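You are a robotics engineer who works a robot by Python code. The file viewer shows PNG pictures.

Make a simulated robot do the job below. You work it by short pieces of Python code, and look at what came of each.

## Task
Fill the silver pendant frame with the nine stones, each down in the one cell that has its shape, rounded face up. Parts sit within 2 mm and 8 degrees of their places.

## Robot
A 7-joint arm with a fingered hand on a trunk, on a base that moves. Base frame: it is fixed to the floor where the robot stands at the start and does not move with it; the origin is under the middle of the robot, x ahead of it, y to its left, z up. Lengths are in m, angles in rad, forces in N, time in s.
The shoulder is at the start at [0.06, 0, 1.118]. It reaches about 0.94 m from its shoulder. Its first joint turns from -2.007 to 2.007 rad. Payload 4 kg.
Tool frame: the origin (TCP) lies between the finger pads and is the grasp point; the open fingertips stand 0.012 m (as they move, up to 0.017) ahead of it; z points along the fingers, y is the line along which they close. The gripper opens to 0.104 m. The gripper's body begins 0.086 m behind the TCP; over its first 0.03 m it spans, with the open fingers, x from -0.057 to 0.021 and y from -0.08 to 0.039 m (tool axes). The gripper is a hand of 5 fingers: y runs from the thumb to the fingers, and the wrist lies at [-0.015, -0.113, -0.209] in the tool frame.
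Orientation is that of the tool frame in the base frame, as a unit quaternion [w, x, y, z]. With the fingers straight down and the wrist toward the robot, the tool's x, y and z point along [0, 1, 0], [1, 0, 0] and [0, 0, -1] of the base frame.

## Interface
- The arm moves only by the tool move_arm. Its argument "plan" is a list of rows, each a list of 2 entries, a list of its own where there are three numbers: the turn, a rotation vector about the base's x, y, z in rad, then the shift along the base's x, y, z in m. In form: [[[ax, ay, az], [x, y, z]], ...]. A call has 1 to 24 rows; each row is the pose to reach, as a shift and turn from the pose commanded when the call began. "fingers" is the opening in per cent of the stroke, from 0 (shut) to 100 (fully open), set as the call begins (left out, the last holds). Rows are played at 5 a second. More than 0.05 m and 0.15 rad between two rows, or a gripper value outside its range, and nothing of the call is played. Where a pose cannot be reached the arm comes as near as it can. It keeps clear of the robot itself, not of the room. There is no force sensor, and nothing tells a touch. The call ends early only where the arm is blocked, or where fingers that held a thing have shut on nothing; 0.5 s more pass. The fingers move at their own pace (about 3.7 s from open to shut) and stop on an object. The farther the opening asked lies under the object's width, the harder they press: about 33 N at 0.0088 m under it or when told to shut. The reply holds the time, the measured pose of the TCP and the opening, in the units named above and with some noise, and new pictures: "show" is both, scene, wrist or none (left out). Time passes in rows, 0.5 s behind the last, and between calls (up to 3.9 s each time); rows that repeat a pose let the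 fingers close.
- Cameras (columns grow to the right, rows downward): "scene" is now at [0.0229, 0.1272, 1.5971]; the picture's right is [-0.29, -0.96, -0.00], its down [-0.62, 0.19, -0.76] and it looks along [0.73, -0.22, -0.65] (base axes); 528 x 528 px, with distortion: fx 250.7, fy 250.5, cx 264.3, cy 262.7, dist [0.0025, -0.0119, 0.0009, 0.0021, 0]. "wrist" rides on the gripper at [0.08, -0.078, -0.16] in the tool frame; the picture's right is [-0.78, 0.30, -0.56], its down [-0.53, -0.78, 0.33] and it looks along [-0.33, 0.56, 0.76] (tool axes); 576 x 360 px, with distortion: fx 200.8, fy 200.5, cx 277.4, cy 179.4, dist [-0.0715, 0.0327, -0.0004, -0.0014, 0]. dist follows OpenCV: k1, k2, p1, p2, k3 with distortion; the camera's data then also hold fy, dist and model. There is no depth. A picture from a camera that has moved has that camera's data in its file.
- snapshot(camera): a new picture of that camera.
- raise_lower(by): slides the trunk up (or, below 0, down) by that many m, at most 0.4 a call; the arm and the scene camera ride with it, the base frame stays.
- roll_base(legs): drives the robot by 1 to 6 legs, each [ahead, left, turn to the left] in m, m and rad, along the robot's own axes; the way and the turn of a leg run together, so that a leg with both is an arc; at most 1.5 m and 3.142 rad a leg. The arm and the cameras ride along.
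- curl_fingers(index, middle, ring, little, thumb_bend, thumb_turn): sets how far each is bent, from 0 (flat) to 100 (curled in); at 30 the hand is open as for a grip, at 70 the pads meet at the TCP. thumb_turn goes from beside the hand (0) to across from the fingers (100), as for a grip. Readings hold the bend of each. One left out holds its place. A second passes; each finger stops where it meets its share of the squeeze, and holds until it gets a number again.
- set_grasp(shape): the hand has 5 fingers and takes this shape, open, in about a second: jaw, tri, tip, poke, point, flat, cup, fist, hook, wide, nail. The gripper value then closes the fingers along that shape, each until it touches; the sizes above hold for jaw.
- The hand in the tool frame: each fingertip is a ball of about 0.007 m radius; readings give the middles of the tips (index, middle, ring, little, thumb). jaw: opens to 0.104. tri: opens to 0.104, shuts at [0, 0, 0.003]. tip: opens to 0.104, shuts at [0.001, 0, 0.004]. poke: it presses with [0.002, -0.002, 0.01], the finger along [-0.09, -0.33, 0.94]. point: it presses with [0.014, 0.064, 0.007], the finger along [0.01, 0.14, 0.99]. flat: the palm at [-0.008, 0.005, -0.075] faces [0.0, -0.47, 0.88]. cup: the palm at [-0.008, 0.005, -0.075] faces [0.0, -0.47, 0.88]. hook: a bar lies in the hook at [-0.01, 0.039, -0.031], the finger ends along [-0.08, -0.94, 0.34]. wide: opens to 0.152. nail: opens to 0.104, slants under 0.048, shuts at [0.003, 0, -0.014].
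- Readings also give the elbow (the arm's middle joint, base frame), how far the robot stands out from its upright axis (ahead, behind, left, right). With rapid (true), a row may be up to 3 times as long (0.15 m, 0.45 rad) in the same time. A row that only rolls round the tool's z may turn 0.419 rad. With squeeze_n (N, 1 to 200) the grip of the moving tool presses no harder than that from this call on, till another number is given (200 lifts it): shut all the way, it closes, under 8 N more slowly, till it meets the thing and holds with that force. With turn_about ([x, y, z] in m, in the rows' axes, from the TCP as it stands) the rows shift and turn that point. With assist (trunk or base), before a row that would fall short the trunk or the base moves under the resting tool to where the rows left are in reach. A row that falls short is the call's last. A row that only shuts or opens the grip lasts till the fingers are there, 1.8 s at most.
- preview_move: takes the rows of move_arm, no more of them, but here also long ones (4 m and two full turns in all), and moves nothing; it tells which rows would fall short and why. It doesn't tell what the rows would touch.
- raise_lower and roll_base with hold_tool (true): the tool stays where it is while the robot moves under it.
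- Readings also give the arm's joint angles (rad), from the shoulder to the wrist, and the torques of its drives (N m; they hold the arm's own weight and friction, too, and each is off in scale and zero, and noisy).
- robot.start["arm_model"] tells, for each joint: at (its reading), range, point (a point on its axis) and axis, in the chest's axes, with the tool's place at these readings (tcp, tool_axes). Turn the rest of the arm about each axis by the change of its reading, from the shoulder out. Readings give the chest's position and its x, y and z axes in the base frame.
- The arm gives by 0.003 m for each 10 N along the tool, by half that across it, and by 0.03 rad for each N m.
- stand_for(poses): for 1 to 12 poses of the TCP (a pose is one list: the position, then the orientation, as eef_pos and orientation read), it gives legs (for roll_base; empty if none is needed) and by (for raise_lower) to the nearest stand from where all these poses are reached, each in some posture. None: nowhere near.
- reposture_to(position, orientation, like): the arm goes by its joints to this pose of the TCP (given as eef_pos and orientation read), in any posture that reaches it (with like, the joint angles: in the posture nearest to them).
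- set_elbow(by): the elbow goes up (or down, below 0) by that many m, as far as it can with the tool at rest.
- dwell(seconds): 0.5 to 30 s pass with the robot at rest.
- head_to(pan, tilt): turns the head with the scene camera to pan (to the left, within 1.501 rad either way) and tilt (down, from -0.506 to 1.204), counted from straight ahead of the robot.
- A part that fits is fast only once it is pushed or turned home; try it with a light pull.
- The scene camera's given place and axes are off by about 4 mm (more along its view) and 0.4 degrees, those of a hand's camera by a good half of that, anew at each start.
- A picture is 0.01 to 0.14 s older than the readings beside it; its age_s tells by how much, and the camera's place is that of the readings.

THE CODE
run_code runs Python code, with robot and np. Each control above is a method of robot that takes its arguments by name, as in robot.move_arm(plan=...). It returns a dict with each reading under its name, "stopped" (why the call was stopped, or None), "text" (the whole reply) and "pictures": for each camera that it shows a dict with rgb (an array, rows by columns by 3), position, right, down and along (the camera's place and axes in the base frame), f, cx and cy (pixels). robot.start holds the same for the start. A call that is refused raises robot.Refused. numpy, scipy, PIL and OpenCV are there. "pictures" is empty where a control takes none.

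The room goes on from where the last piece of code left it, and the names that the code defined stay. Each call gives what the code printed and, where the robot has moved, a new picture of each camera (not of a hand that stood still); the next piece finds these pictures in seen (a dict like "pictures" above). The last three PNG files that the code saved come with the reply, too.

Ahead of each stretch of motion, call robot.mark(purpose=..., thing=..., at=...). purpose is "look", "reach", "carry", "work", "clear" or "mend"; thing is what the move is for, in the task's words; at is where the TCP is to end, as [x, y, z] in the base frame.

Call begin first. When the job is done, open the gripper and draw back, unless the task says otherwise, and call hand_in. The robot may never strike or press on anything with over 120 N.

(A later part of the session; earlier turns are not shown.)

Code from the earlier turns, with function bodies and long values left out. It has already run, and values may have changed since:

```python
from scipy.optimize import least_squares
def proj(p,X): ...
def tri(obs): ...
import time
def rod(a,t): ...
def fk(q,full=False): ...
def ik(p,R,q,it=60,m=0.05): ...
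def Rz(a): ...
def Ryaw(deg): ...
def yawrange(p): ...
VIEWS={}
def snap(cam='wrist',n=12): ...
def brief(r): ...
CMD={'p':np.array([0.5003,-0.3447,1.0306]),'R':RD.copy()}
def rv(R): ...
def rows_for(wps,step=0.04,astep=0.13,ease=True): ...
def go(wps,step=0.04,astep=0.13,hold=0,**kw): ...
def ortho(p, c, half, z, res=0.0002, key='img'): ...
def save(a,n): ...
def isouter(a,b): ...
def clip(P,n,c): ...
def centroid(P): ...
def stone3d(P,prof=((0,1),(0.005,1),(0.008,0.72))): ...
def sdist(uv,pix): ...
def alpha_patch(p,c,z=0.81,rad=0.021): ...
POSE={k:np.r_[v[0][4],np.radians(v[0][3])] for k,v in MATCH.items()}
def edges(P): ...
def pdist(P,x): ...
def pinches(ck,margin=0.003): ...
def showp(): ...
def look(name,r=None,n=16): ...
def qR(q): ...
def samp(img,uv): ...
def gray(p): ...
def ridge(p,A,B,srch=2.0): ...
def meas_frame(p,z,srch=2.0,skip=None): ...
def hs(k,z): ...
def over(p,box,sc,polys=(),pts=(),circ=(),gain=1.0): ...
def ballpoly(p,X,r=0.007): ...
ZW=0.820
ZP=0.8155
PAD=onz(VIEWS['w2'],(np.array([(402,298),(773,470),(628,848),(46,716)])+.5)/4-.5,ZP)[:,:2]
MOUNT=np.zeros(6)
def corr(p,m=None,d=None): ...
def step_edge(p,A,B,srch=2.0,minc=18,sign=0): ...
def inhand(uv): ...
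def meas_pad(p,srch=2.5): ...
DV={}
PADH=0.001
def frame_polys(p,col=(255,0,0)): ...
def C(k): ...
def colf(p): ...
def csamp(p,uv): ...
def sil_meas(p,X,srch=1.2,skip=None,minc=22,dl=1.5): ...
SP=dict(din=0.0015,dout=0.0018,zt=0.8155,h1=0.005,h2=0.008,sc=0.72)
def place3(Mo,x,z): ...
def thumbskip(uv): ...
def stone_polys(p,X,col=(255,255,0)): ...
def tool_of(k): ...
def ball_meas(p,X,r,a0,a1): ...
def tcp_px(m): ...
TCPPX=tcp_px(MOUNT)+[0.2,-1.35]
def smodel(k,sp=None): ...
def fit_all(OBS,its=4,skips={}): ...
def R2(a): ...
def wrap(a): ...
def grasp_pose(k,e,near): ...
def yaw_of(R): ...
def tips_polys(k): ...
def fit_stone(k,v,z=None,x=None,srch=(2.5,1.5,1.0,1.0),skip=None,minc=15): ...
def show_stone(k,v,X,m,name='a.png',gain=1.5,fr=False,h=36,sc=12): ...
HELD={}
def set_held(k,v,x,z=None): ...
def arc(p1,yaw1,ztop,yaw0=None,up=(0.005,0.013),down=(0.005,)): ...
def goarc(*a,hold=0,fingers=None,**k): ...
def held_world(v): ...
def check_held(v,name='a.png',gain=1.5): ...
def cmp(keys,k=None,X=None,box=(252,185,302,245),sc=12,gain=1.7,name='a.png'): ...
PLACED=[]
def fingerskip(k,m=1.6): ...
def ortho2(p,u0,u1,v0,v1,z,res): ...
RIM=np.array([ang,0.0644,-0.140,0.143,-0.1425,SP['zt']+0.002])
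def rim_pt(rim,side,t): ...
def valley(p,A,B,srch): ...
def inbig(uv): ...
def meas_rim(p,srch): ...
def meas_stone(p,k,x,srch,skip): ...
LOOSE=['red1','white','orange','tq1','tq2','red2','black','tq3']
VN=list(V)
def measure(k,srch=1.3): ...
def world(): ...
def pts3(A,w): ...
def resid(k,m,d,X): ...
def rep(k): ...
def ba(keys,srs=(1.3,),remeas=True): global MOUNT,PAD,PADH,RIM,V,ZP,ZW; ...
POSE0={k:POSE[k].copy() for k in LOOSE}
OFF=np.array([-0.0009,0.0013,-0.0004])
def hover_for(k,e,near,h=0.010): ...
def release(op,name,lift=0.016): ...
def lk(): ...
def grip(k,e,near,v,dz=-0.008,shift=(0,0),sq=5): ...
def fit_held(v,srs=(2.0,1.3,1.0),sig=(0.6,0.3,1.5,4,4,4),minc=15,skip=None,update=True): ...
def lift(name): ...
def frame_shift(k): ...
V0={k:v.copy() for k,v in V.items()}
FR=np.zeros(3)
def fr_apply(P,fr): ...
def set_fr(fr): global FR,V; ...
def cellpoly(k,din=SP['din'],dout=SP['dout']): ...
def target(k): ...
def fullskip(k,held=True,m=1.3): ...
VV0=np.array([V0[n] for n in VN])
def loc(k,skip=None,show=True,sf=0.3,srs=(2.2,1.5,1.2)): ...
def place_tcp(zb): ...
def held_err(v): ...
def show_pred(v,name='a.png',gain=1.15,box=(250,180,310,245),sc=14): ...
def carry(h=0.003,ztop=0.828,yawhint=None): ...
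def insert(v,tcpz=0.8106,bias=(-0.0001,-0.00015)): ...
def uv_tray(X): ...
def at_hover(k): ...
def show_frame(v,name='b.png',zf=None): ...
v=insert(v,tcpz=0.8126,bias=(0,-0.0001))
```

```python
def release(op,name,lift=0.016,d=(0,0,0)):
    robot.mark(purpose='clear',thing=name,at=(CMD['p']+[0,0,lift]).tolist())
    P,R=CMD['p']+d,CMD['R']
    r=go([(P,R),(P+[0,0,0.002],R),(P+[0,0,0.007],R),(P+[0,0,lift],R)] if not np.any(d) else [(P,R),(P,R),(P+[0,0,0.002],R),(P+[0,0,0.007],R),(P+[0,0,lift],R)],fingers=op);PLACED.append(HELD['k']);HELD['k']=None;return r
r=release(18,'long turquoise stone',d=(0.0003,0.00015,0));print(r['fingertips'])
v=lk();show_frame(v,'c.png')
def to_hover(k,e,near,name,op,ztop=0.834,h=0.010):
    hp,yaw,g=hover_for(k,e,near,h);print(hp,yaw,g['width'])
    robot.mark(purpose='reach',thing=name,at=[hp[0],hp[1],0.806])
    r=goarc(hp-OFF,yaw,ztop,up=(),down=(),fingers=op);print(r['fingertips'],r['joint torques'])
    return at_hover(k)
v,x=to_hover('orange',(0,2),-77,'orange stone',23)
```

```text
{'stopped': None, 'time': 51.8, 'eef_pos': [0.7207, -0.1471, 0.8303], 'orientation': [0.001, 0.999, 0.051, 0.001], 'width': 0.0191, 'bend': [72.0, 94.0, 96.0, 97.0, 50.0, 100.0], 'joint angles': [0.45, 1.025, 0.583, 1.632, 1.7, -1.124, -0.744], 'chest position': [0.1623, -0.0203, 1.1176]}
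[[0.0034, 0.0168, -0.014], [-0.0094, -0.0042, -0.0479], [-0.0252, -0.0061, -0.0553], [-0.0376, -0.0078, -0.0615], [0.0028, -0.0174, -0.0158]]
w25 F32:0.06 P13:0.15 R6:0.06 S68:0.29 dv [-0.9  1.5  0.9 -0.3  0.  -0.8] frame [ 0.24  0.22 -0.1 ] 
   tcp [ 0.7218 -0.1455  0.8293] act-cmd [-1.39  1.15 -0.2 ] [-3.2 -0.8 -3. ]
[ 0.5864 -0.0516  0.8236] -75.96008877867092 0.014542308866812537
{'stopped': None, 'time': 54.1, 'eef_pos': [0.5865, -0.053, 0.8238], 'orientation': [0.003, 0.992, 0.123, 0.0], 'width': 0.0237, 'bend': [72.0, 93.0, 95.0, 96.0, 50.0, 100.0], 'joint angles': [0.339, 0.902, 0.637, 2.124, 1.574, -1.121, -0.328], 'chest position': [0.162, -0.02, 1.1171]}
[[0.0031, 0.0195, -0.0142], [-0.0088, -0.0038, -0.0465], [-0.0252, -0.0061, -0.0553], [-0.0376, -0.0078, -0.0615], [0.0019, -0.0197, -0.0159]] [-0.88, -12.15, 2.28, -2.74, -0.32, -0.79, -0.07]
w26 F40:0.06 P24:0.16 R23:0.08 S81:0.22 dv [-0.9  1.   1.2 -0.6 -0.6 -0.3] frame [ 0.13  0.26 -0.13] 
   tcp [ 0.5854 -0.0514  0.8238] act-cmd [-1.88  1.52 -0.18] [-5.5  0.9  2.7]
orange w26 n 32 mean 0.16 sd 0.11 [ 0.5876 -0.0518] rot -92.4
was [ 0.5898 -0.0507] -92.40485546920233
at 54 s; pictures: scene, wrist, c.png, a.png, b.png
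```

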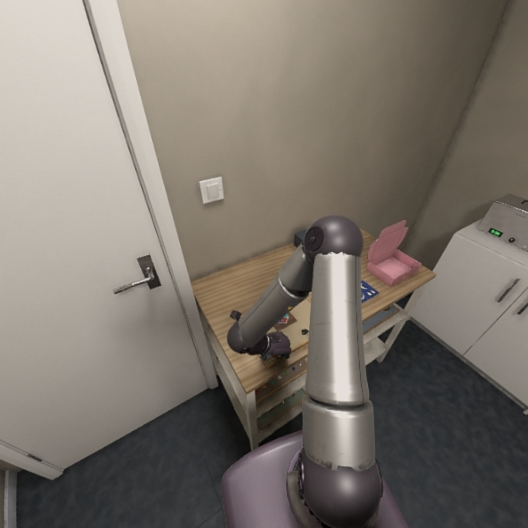

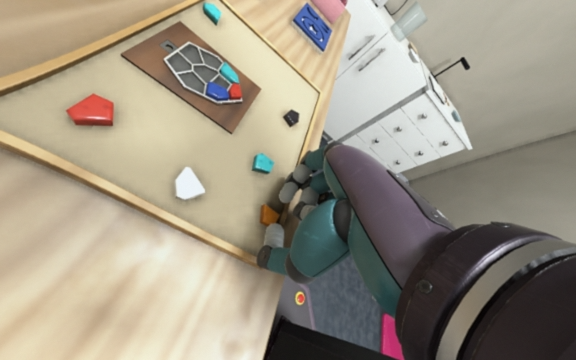

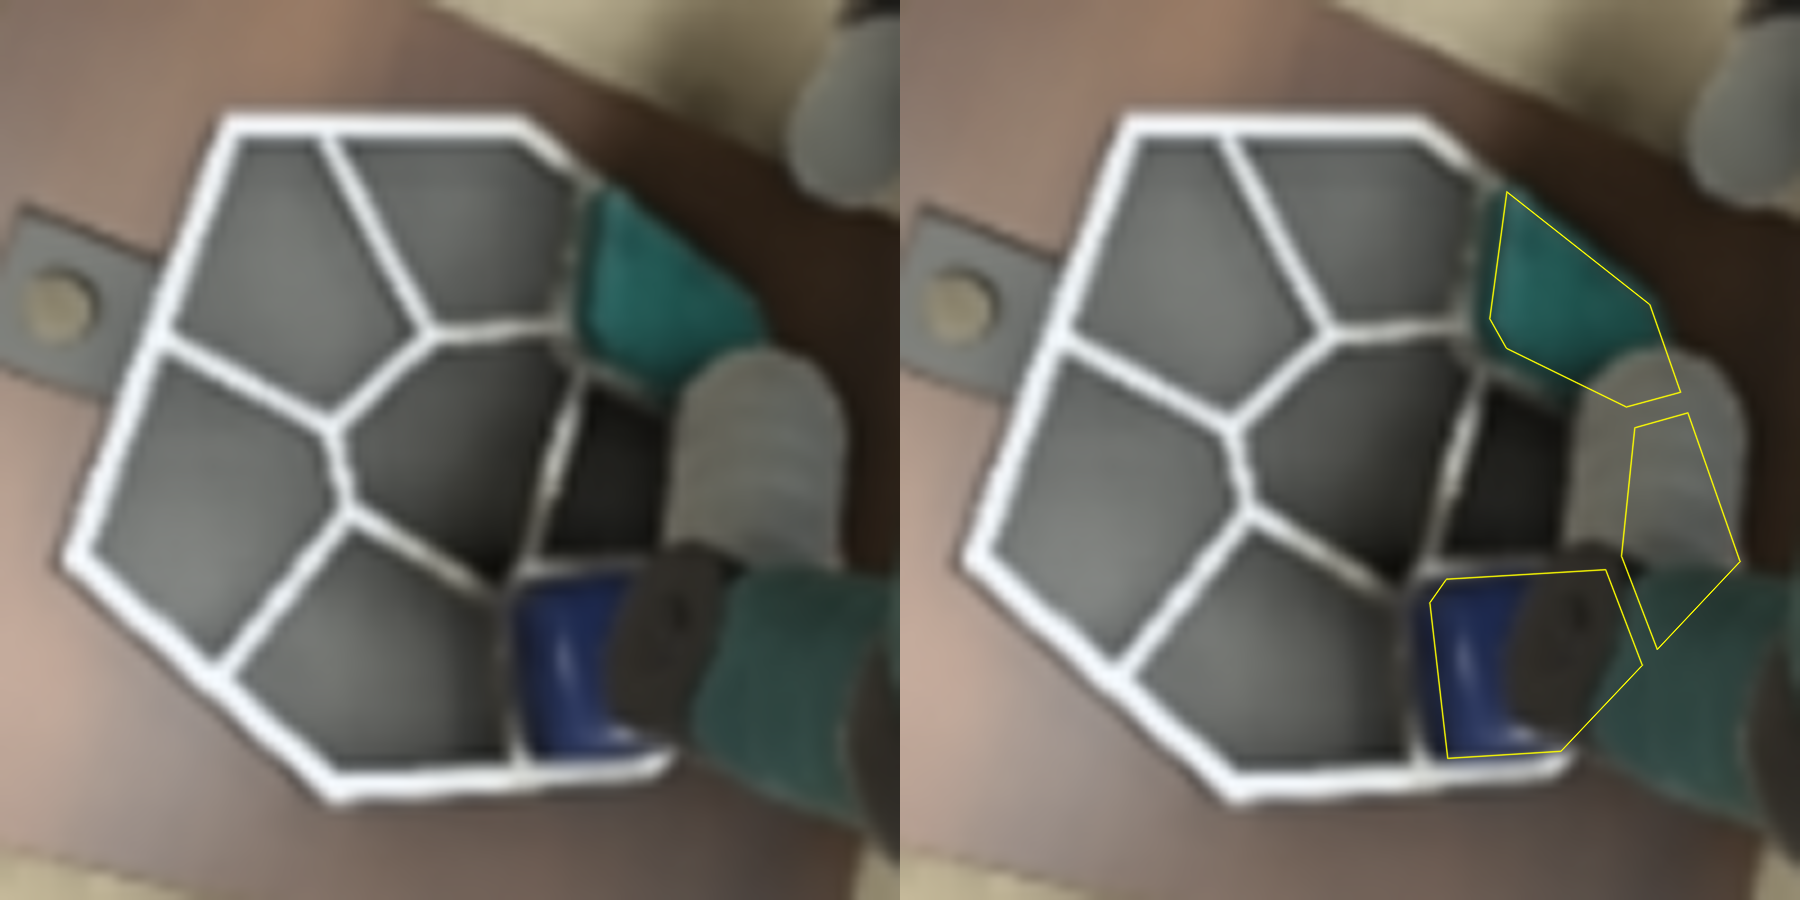

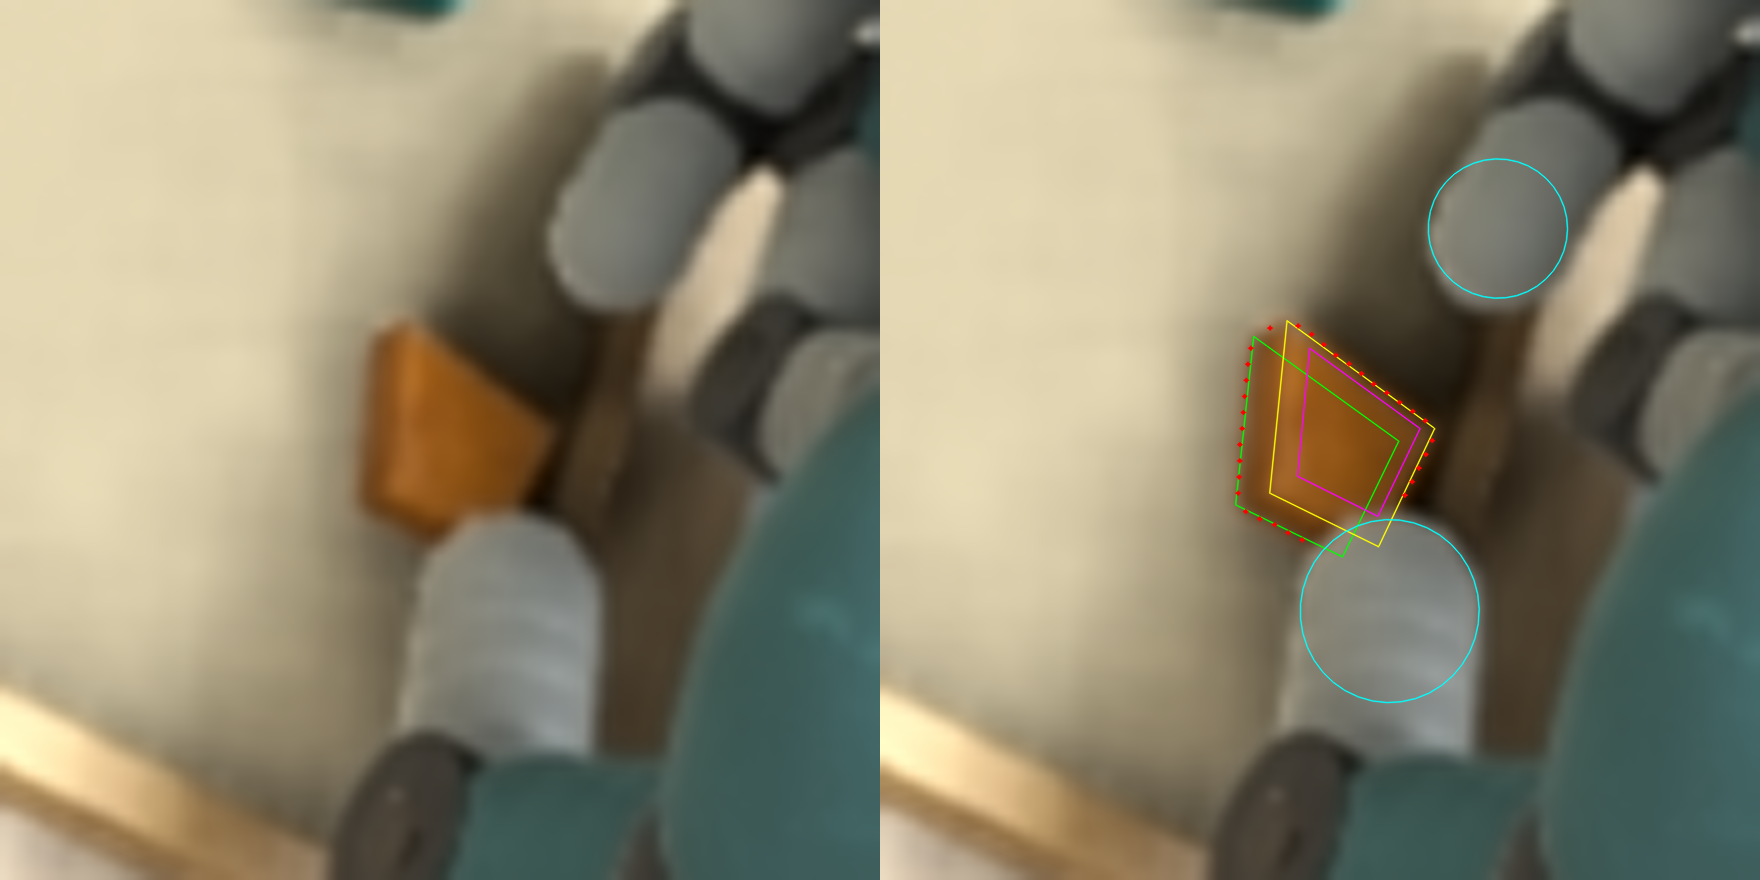

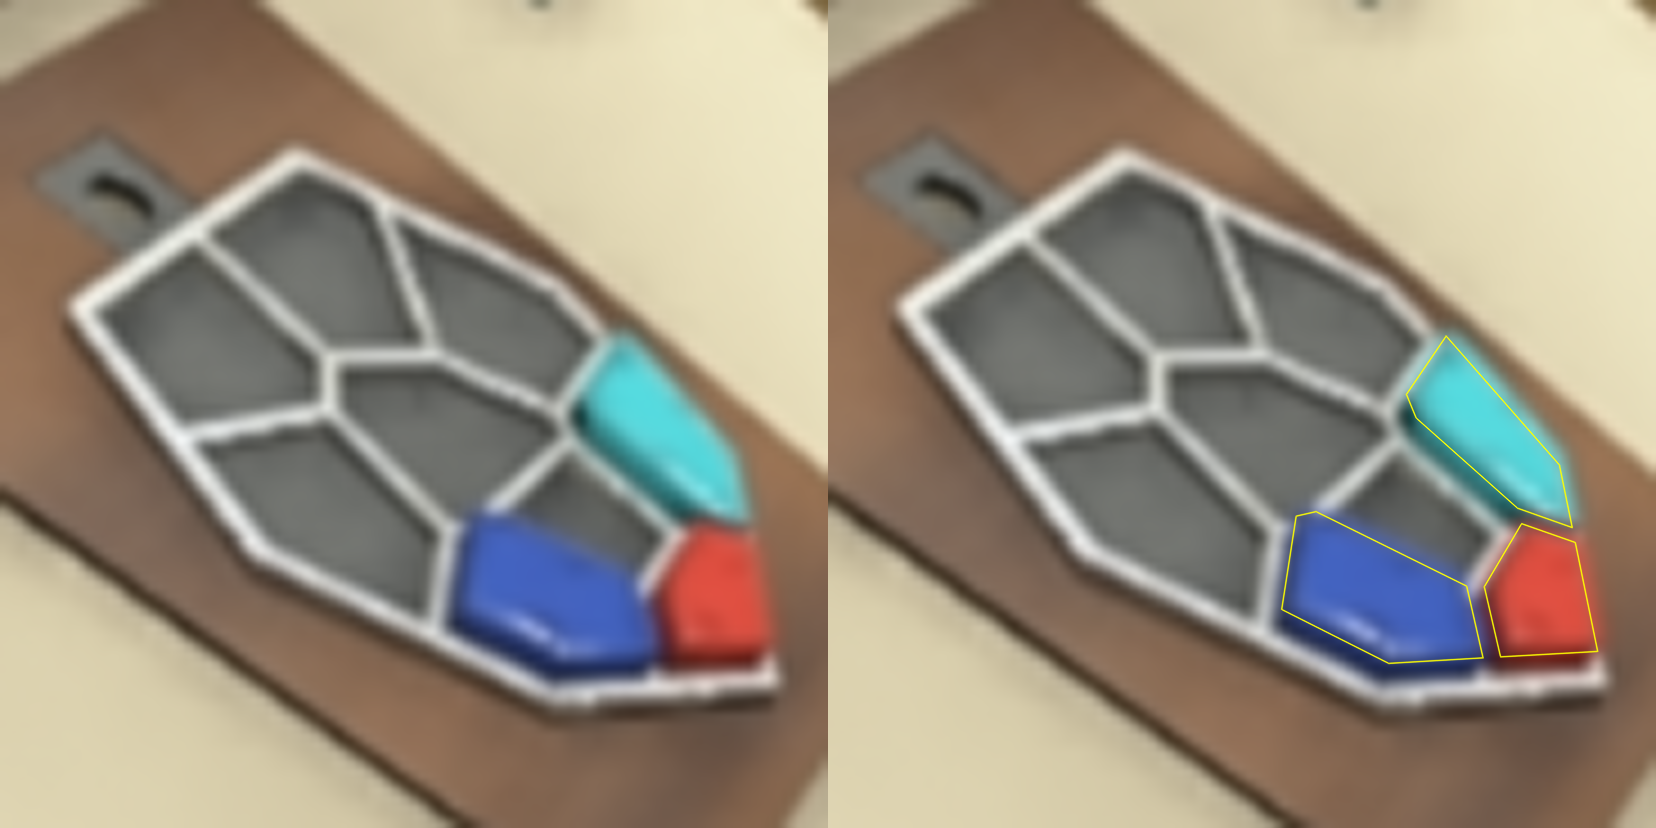

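```python
POSE['orange']=x;POSE0['orange']=x.copy()
for k in('white','tq1','red1'):
    xx,m=fit_stone(k,'w26',srch=(3,2,1.5,1,1));print('   was',POSE[k][:2],np.degrees(POSE[k][2]))
    if k=='white':POSE[k]=xx;POSE0[k]=xx.copy()
rows=[]
for k in('orange','white','tq1'):
    ims=[]
    for vv in('w13','w18','w26'):
        pc=C(vv);X=place3(smodel(k),POSE[k],SP['zt']);c=proj(pc,X).mean(0).astype(int);ims.append(over(pc,(c[0]-34,c[1]-24,c[0]+34,c[1]+24),8,[(q,(255,0,0)) for q,_ in stone_polys(pc,X)[:2]]))
    rows.append(np.hstack(ims))
save(np.vstack(rows),'a.png')
pc=C('w26');m=sil_meas(pc,place3(smodel('orange'),x,SP['zt']),1.0,fingerskip('w26'),15)
for mir in(1,-1):
    Mo=smodel('orange')*[1,mir,1];print(mir,min(least_squares(lambda y:sdist(proj(pc,place3(Mo,x+y*[1e-3,1e-3,1],SP['zt'])),m),[0,0,a]).fun.std() for a in np.arange(0,6.28,.3)))
```

```text
white w26 n 57 mean -0.42 sd 0.38 [ 0.6602 -0.0198] rot 65.5
   was [ 0.6606 -0.0163] 64.34508495976115
tq1 w26 n 37 mean 0.03 sd 0.12 [ 0.6269 -0.0922] rot 111.9
   was [ 0.6268 -0.0917] 111.28042657453098
red1 w26 n 79 mean 0.04 sd 0.19 [ 0.7433 -0.0109] rot 132.7
   was [ 0.7433 -0.011 ] 132.68623285292497
1 0.11165069638421199
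-1 0.5257060059742545
at 54 s; pictures: a.png
```

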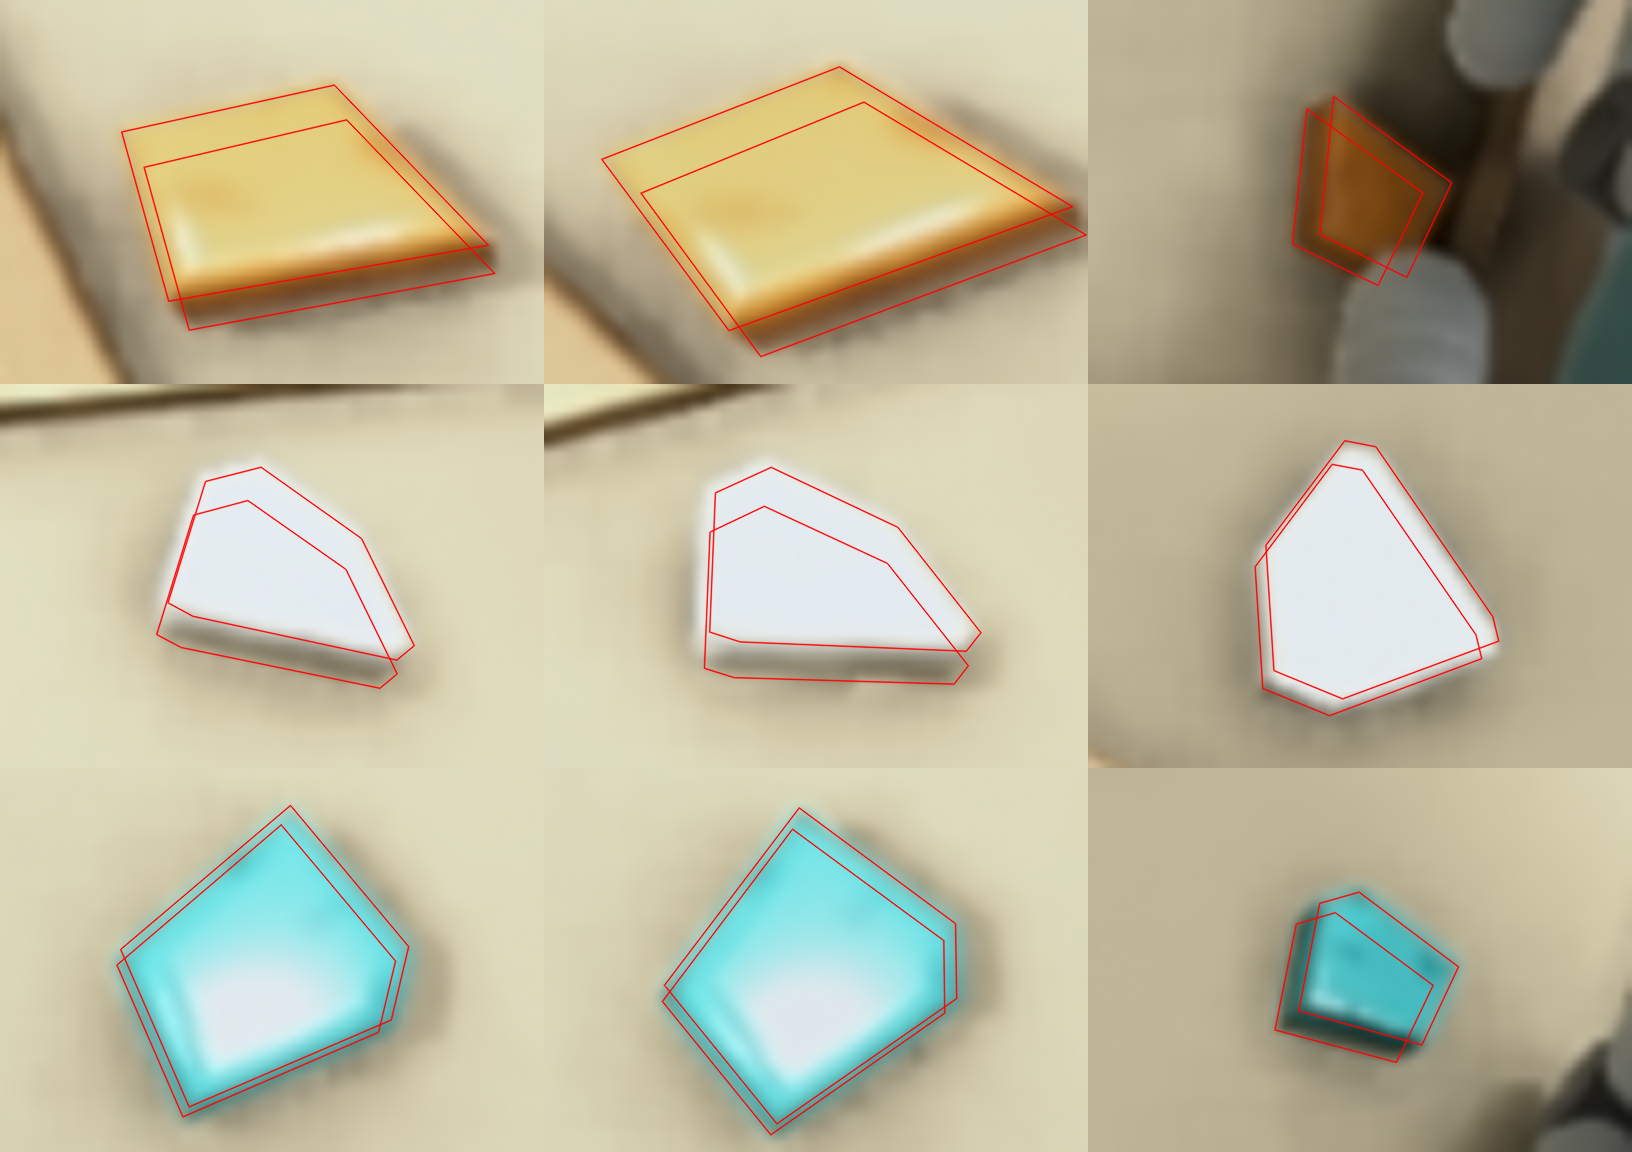

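```python
v=grip('orange',(0,2),-77,v,dz=-0.007)
import shutil;shutil.copy('a.png','c.png')
if VIEWS[v]['r']['width']>0.008: v=lift('orange stone')
```

```text
{'stopped': None, 'time': 55.2, 'eef_pos': [0.5845, -0.0557, 0.8068], 'orientation': [0.003, 0.992, 0.123, 0.0], 'width': 0.0237, 'bend': [72.0, 93.0, 95.0, 96.0, 50.0, 100.0], 'joint angles': [0.325, 0.951, 0.604, 2.112, 1.527, -1.112, -0.288], 'chest position': [0.162, -0.02, 1.1171]}
[[0.0031, 0.0195, -0.0142], [-0.0088, -0.0038, -0.0465], [-0.0252, -0.0061, -0.0553], [-0.0376, -0.0078, -0.0615], [0.0019, -0.0197, -0.0159]] [-1.84, -12.51, 2.48, -2.09, -0.29, -0.84, 0.02]
{'stopped': None, 'time': 56.6, 'eef_pos': [0.5844, -0.0556, 0.8068], 'orientation': [0.003, 0.992, 0.123, 0.0], 'width': 0.0104, 'bend': [74.0, 97.0, 99.0, 100.0, 50.0, 100.0], 'joint angles': [0.325, 0.951, 0.606, 2.112, 1.527, -1.112, -0.288], 'chest position': [0.162, -0.02, 1.1171]}
[[0.0033, 0.012, -0.0121], [-0.0083, -0.0041, -0.0527], [-0.0242, -0.0071, -0.0609], [-0.0354, -0.0082, -0.0675], [0.0031, -0.014, -0.0141]] [-1.22, -13.45, 2.95, -2.05, -0.15, -0.83, -0.06]
w27 F40:0.07 P24:0.20 R16:0.10 S94:0.32 dv [-2.2  1.7  0.7 -1.6 -1.7  0.3] frame [ 0.05  0.29 -0.21] 
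   tcp [ 0.5844 -0.0537  0.8059] act-cmd [-1.23  0.41 -0.96] [-6.1  0.8  2.4]
orange w27 n 20 mean 0.26 sd 0.26 [ 0.5884 -0.0519] rot -93.6
held at [ 4.3255 -0.6517 -7.6796]
{'stopped': None, 'time': 57.7, 'eef_pos': [0.5847, -0.0555, 0.827], 'orientation': [0.003, 0.992, 0.123, 0.0], 'width': 0.0098, 'bend': [74.0, 99.0, 100.0, 100.0, 50.0, 100.0], 'joint angles': [0.344, 0.888, 0.634, 2.131, 1.578, -1.114, -0.333], 'chest position': [0.1619, -0.0201, 1.1169]}
[[0.0042, 0.0121, -0.0132], [-0.0081, -0.003, -0.0559], [-0.0251, -0.0061, -0.0642], [-0.0351, -0.0058, -0.0687], [0.0031, -0.014, -0.0141]] [-1.2, -13.18, 3.1, -2.31, -0.15, -0.99, -0.03]
w28 F40:0.07 P24:0.17 R23:0.08 S109:0.25 dv [-1.9 -0.2  0.3 -2.3 -1.4  0. ] frame [ 0.09  0.28 -0.29] 
   tcp [ 0.5842 -0.0538  0.8262] act-cmd [-1.43  0.34 -0.64] [-5.9  0.7  1.6]
in-grip change [ 0.54  0.17  0.34 -0.71 -0.26  0.49] n 22 mean -0.05 sd 0.39
at 58 s; pictures: scene, wrist, c.png, a.png, b.png
```

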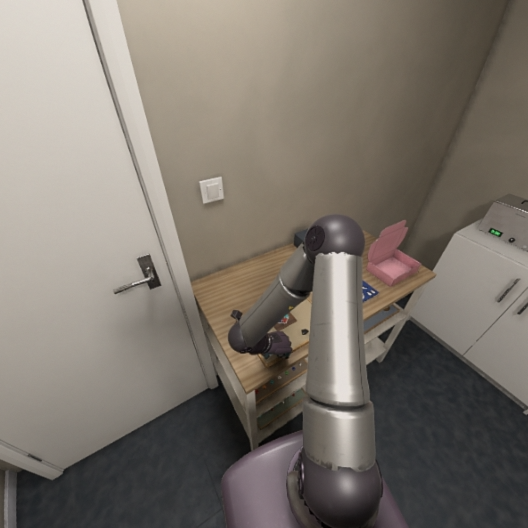

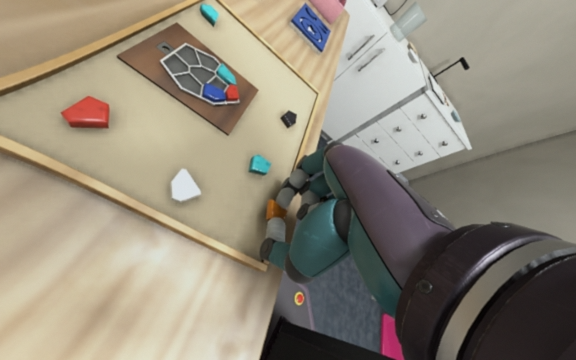

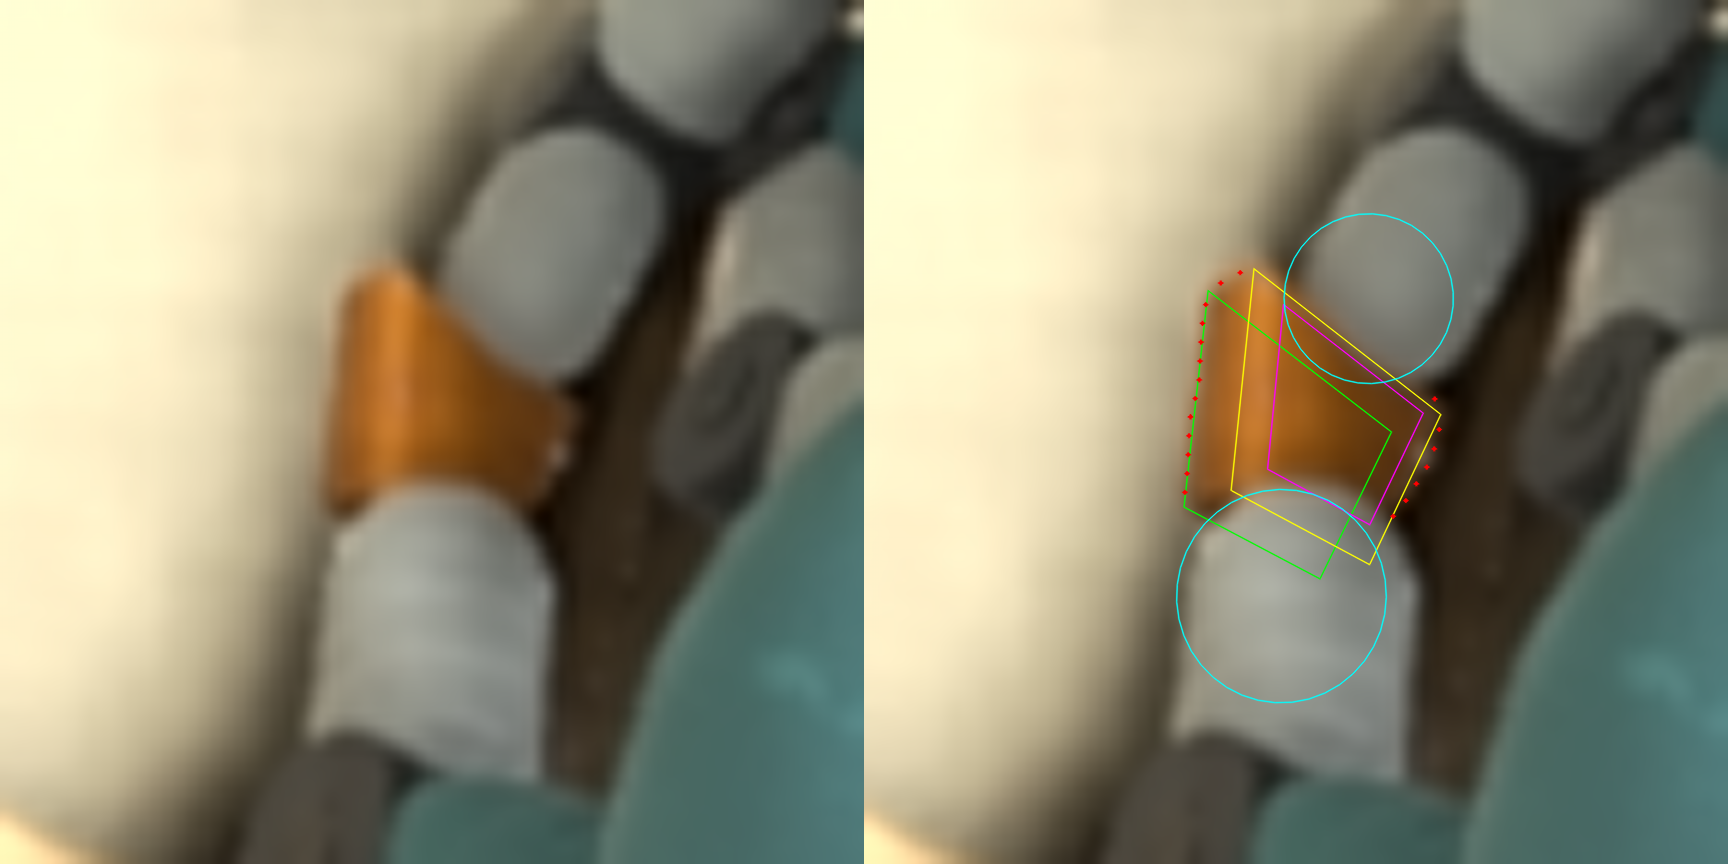

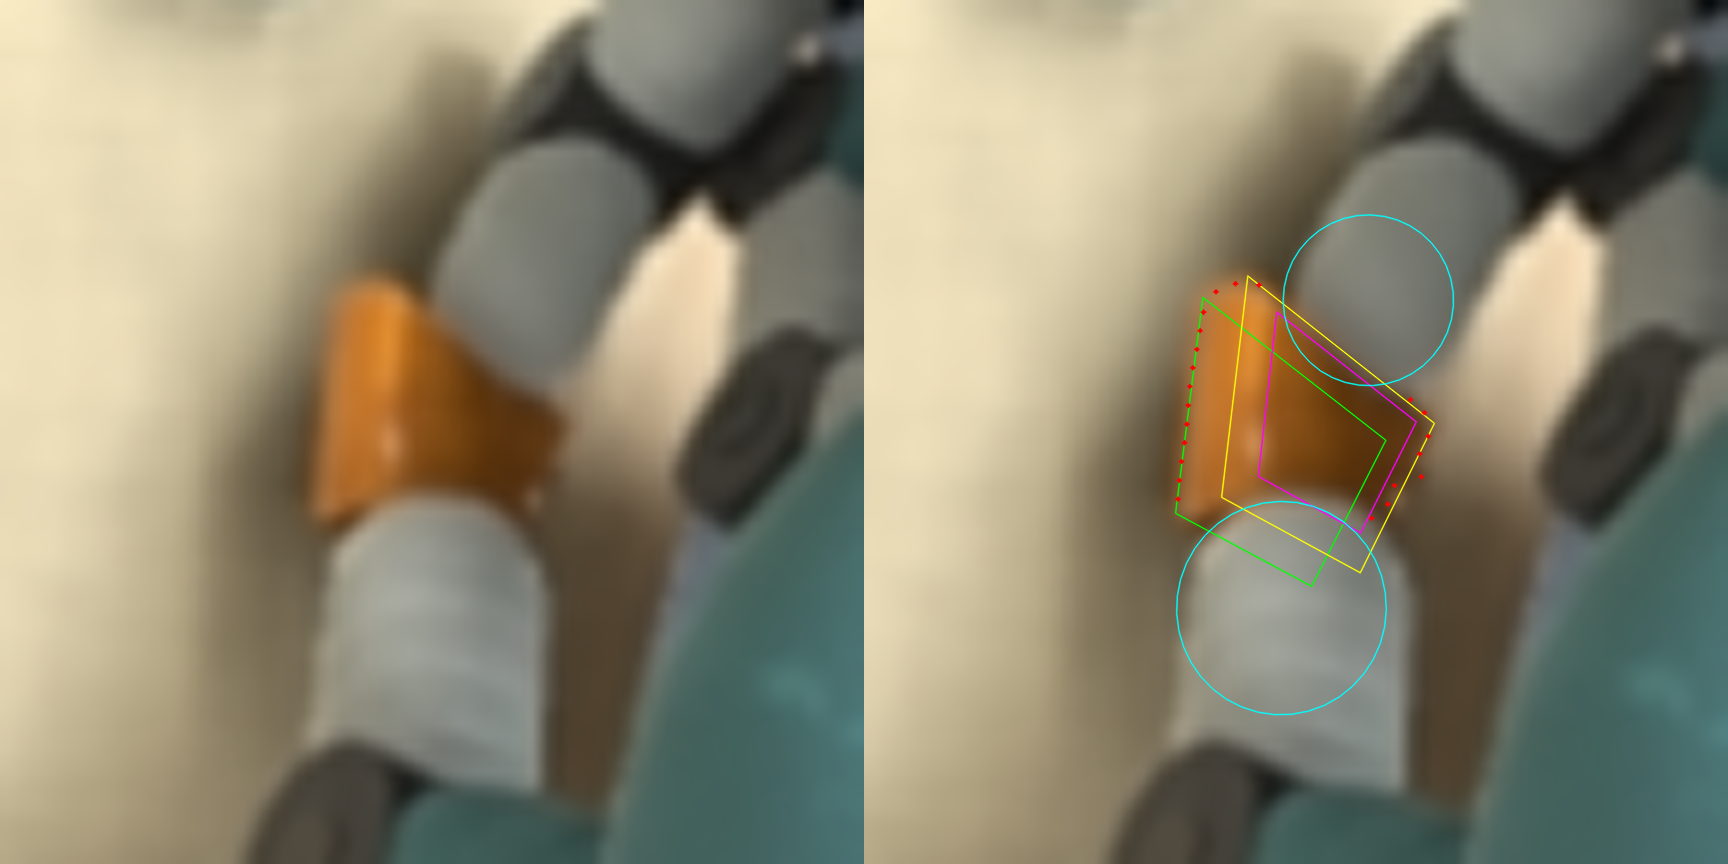

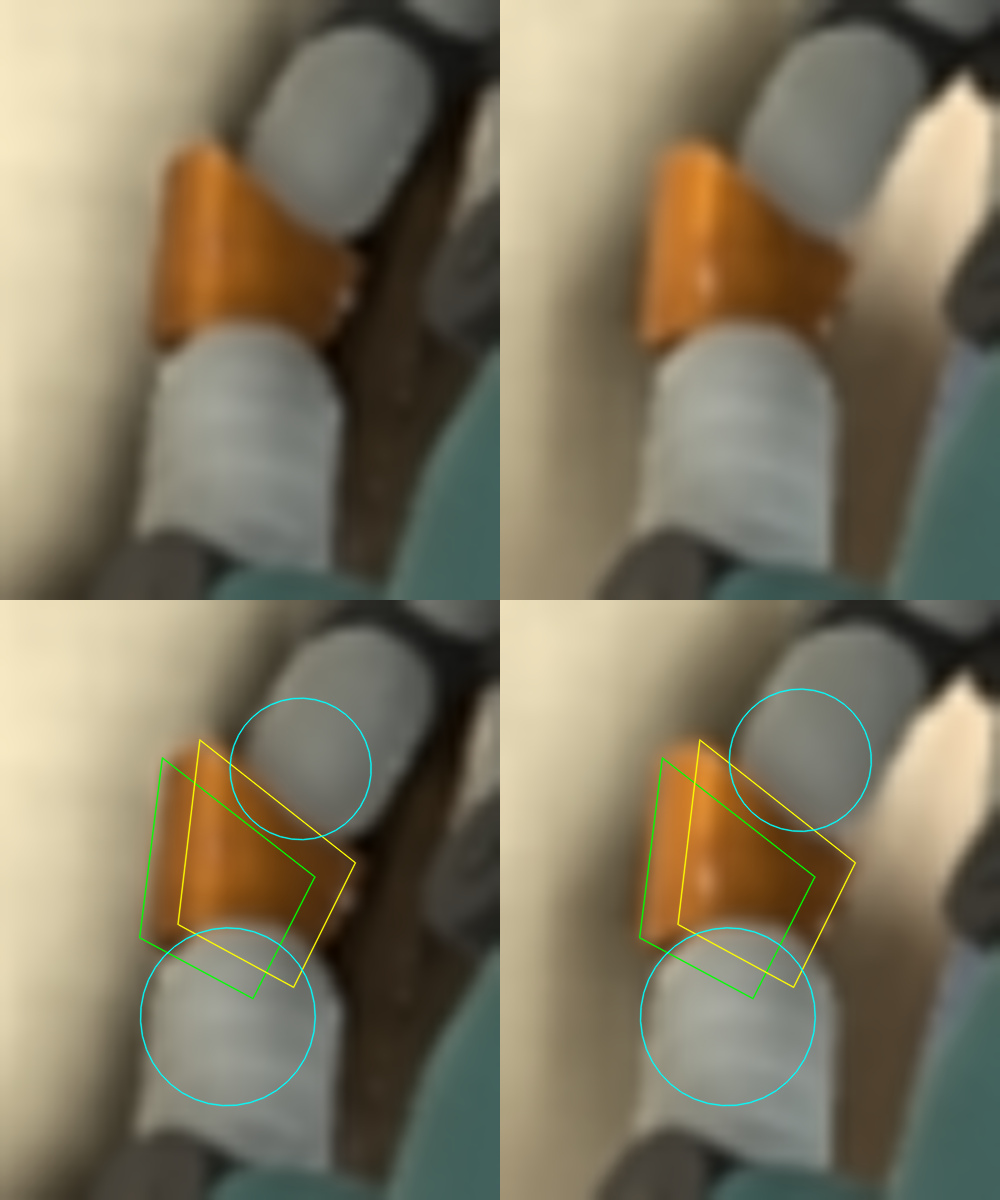

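```python
def ba2(groups,remeas=True,its=5):
    global V0,VV0,PAD,ZW,ZP,MOUNT,PADH,RIM
    keys=[k for g in groups for k in g];gi={k:i for i,g in enumerate(groups) for k in g};frsave=FR.copy()
    fr0=np.array([np.mean([VIEWS[k].get('fr',np.zeros(3)) for k in g],0) for g in groups]);fr0[0]=0
    for k in keys:
        if remeas: set_fr(fr0[gi[k]]);measure(k,1.3)
    sk=list(POSE0);w0=world();nv=len(VN);i1=18+2*nv;i2=i1+6+3*len(sk);ng=i2+3*(len(groups)-1);m0=MOUNT.copy();d0=np.array([DV[k] for k in keys])
    def un(y): return m0+y[:6],dict(zw=w0['zw']+y[6]*1e-3,zp=w0['zp']+y[7]*1e-3,ph=w0['ph']+y[8]*1e-3,zt=w0['zt']+y[9]*1e-3,pad=w0['pad']+y[10:18].reshape(4,2)*1e-3,vv=VV0+y[18:i1].reshape(-1,2)*1e-3,rim=w0['rim']+y[i1:i1+6]*1e-3,pose={q:w0['pose'][q]+d*[1e-3,1e-3,.05] for q,d in zip(sk,y[i1+6:i2].reshape(-1,3))}),fr0+np.r_[0,0,0,y[i2:ng]].reshape(-1,3),d0+y[ng:].reshape(-1,6)
    def f(y):
        m,w,fr,dv=un(y);vv=w['vv'];ix=VN.index;out=[m[:3]/2,m[3:]/4,y[8:ng]/10,(tcp_px(m)-TCPPX)/0.4]
        for j in range(7):
            u=vv[ix('O%d'%((j+1)%7))]-vv[ix('O%d'%j)];q=vv[ix('T%d'%j)]-vv[ix('O%d'%j)];out.append([(u[0]*q[1]-u[1]*q[0])/np.linalg.norm(u)/5e-5])
        out=[np.concatenate(out)]
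        for k,d in zip(keys,dv): A=VIEWS[k]['A'];e=resid(k,m,d,pts3(A,dict(w,vv=fr_apply(vv,fr[gi[k]]))))/A['sg'];out.append(np.r_[d[:3]/.75,d[3:]/.8,np.sign(e)*np.sqrt(2*(np.sqrt(1+e*e)-1))])
        return out
    y=np.zeros(ng+6*len(keys))
    for it in range(its):
        o=f(y);b=np.cumsum([0]+[len(a) for a in o]);e=np.concatenate(o);J=np.zeros((len(e),len(y)))
        for i in range(ng): y2=y.copy();y2[i]+=1e-3;J[:,i]=(np.concatenate(f(y2))-e)/1e-3
        for i in range(6):
            y2=y.copy();y2[ng+i::6]+=1e-3;de=(np.concatenate(f(y2))-e)/1e-3
            for j in range(len(keys)):J[b[j+1]:b[j+2],ng+6*j+i]=de[b[j+1]:b[j+2]]
        y+=np.linalg.solve(J.T@J,-J.T@e)*(0.7 if it<2 else 1)
    MOUNT,w,fr,dv=un(y);ZW,ZP,PADH,PAD,RIM=w['zw'],w['zp'],w['ph'],w['pad'],w['rim'];SP['zt']=w['zt'];VV0=w['vv'];V0=dict(zip(VN,VV0));POSE0.update(w['pose'])
    for k,d in zip(keys,dv):DV[k]=d;VIEWS[k]['fr']=fr[gi[k]];set_fr(fr[gi[k]]);print(rep(k))
    print('mount',MOUNT.round(2),'sd',np.sqrt(np.diag(np.linalg.inv(J.T@J)))[:10].round(2),'ZW %.4f ZP %.4f padh %.4f zt %.4f'%(ZW,ZP,PADH,SP['zt']),fr)
W=lambda a,b:['w%d'%i for i in range(a,b+1)]
VIEWS['w15']['fr']=VIEWS['w16']['fr']
for k in W(1,25):
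    if 'orange' in VIEWS[k]['loose']:VIEWS[k]['loose'].remove('orange')
GR=[W(1,13),W(15,18),W(20,23),W(25,28)]
t0=time.time();ba2(GR);print(time.time()-t0)
```

```text
w1 F55:0.12 P24:0.16 R24:0.07 S72:0.18 dv [ 0.1  0.4 -0.4  0.1  0.3  0.4]
w2 F55:0.05 P24:0.14 R22:0.05 S151:0.21 dv [-0.9  0.5 -0.7 -0.2  0.3 -0.2]
w3 F55:0.05 P17:0.10 R14:0.06 S39:0.19 dv [-0.1 -0.2 -0.9 -0.1  0.3  1.7]
w4 F55:0.04 P16:0.10 R12:0.06 S0:0.00 dv [-0.8  0.1  0.3  0.1  0.1 -0.5]
w5 F55:0.03 P16:0.09 R12:0.05 S0:0.00 dv [ 0.3  0.5  0.1 -0.   0.2 -0.1]
w6 F55:0.04 P17:0.07 R11:0.05 S0:0.00 dv [ 1.1 -0.2  0.4 -0.  -0.2 -0.4]
w7 F55:0.08 P14:0.07 R12:0.04 S40:0.14 dv [-0.1 -0.7 -0.7 -0.2  0.1  0.7]
w8 F55:0.07 P15:0.15 R15:0.06 S132:0.26 dv [ 0.2 -0.8 -0.8  0.1  0.2 -0.6]
w9 F54:0.04 P16:0.07 R13:0.06 S40:0.12 dv [ 0.2 -0.2  0.8 -0.2  0.2 -0.4]
w10 F49:0.04 P16:0.06 R11:0.07 S0:0.00 dv [ 0.6 -0.3 -0.1  0.  -0.4  0. ]
w11 F50:0.05 P14:0.06 R11:0.08 S0:0.00 dv [ 1.8 -0.9  0.3 -0.2  0.2 -0.4]
w12 F55:0.06 P16:0.09 R13:0.05 S0:0.00 dv [ 0.2 -0.1 -0.8  0.2 -0.   0.5]
w13 F6:0.12 P6:0.23 R20:0.05 S79:0.33 dv [ 0.4 -0.9 -0.2 -0.5 -0.3  0.8]
w15 F51:0.05 P24:0.14 R18:0.07 S26:0.29 dv [ 0.3  0.3 -0.2 -0.5  0.4 -0.7]
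w16 F51:0.04 P22:0.13 R15:0.06 S28:0.23 dv [ 0.7  0.5 -0.4 -0.2  0.2 -0.6]
w17 F51:0.05 P24:0.12 R17:0.07 S26:0.28 dv [-0.3  0.7  0.3  0.3 -0.4  0.2]
w18 F13:0.06 P9:0.15 R19:0.06 S135:0.26 dv [-0.7  0.2 -0.4  0.4  0.4 -0.2]
w20 F44:0.08 P24:0.06 R11:0.06 S112:0.23 dv [ 0.3 -0.  -0.3 -0.4  0.2 -1. ]
w21 F44:0.08 P24:0.07 R9:0.07 S130:0.23 dv [-0.7  0.6  1.   0.4  0.3 -0.2]
w22 F44:0.06 P24:0.07 R11:0.06 S114:0.25 dv [ 0.4 -0.   0.7 -0.  -0.4  0.3]
w23 F32:0.10 P12:0.13 R6:0.04 S73:0.24 dv [-0.6  0.8 -0.  -0.5 -0.7  0.4]
w25 F31:0.06 P13:0.14 R6:0.06 S68:0.26 dv [-0.3  0.9  0.6  0.3  0.3 -0.1]
w26 F40:0.06 P24:0.12 R23:0.05 S81:0.21 dv [ 0.3  0.4  0.9  0.2 -0.2 -0.4]
w27 F40:0.07 P24:0.14 R16:0.07 S94:0.33 dv [-0.9  1.   0.6 -0.4 -0.4  0.6]
w28 F40:0.07 P24:0.11 R23:0.07 S109:0.24 dv [-0.6 -0.9  0.3 -0.8 -0.2  0.3]
mount [ 0.13  0.59  1.88  2.47  0.11 -5.17] sd [0.38 0.36 0.67 0.93 0.63 1.2  0.75 0.75 0.12 0.75] ZW 0.8184 ZP 0.8143 padh 0.0018 zt 0.8128 [[ 0.      0.      0.    ]
 [ 0.1832  0.269   0.1089]
 [ 0.0344  0.2682  0.0086]
 [ 0.1435  0.327  -0.1766]]
3.821946144104004
at 58 s; pictures: none, as the robot has not moved
```

```python
ZF=ZW-0.0026;OFF=np.array([-0.0009,0.0007,-0.0006])
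for k in LOOSE:
    if k!='white':POSE[k]=POSE0[k].copy()
POSE['white'],m=fit_stone('white','w26');POSE0['white']=POSE['white'].copy()
x,m=fit_stone('orange','w27');set_held('orange','w27',x);fit_held('w28',sig=(0.25,0.3,1.5,1,1,1.5))
v=carry(h=0.0065,ztop=0.832)
```

```text
white w26 n 57 mean -0.43 sd 0.39 [ 0.6608 -0.0208] rot 65.7
orange w27 n 21 mean 0.24 sd 0.26 [ 0.5891 -0.0529] rot -93.6
held at [ 3.7647 -0.3929 -7.0237]
in-grip change [ 0.35  0.49  0.79 -0.51 -0.18  0.58] n 22 mean -0.03 sd 0.38
{'stopped': None, 'time': 61.7, 'eef_pos': [0.723, -0.1348, 0.8198], 'orientation': [0.0, 0.588, 0.809, 0.001], 'width': 0.0097, 'bend': [74.0, 99.0, 100.0, 100.0, 50.0, 100.0], 'joint angles': [0.857, 1.002, 0.604, 1.787, 0.199, 0.016, -1.122], 'chest position': [0.1631, -0.02, 1.1175]}
[[0.0042, 0.0121, -0.0132], [-0.0081, -0.003, -0.0559], [-0.0251, -0.0061, -0.0642], [-0.0351, -0.0058, -0.0687], [0.0031, -0.014, -0.0141]] [-1.57, -15.5, 4.32, -3.98, 0.05, -0.34, 0.0]
w29 F20:0.07 P11:0.14 R14:0.07 S134:0.24 dv [ 0.4  0.4 -0.7 -0.4  1.1 -0.1] frame [0.26 0.58 0.08] 
   tcp [ 0.7232 -0.1324  0.8189] act-cmd [-0.65  0.42 -0.37] [-1.7 -1.6 -3.1]
pred err mm [ 0.1  -0.46  6.72] deg -0.4
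at 62 s; pictures: scene, wrist, a.png, b.png
```

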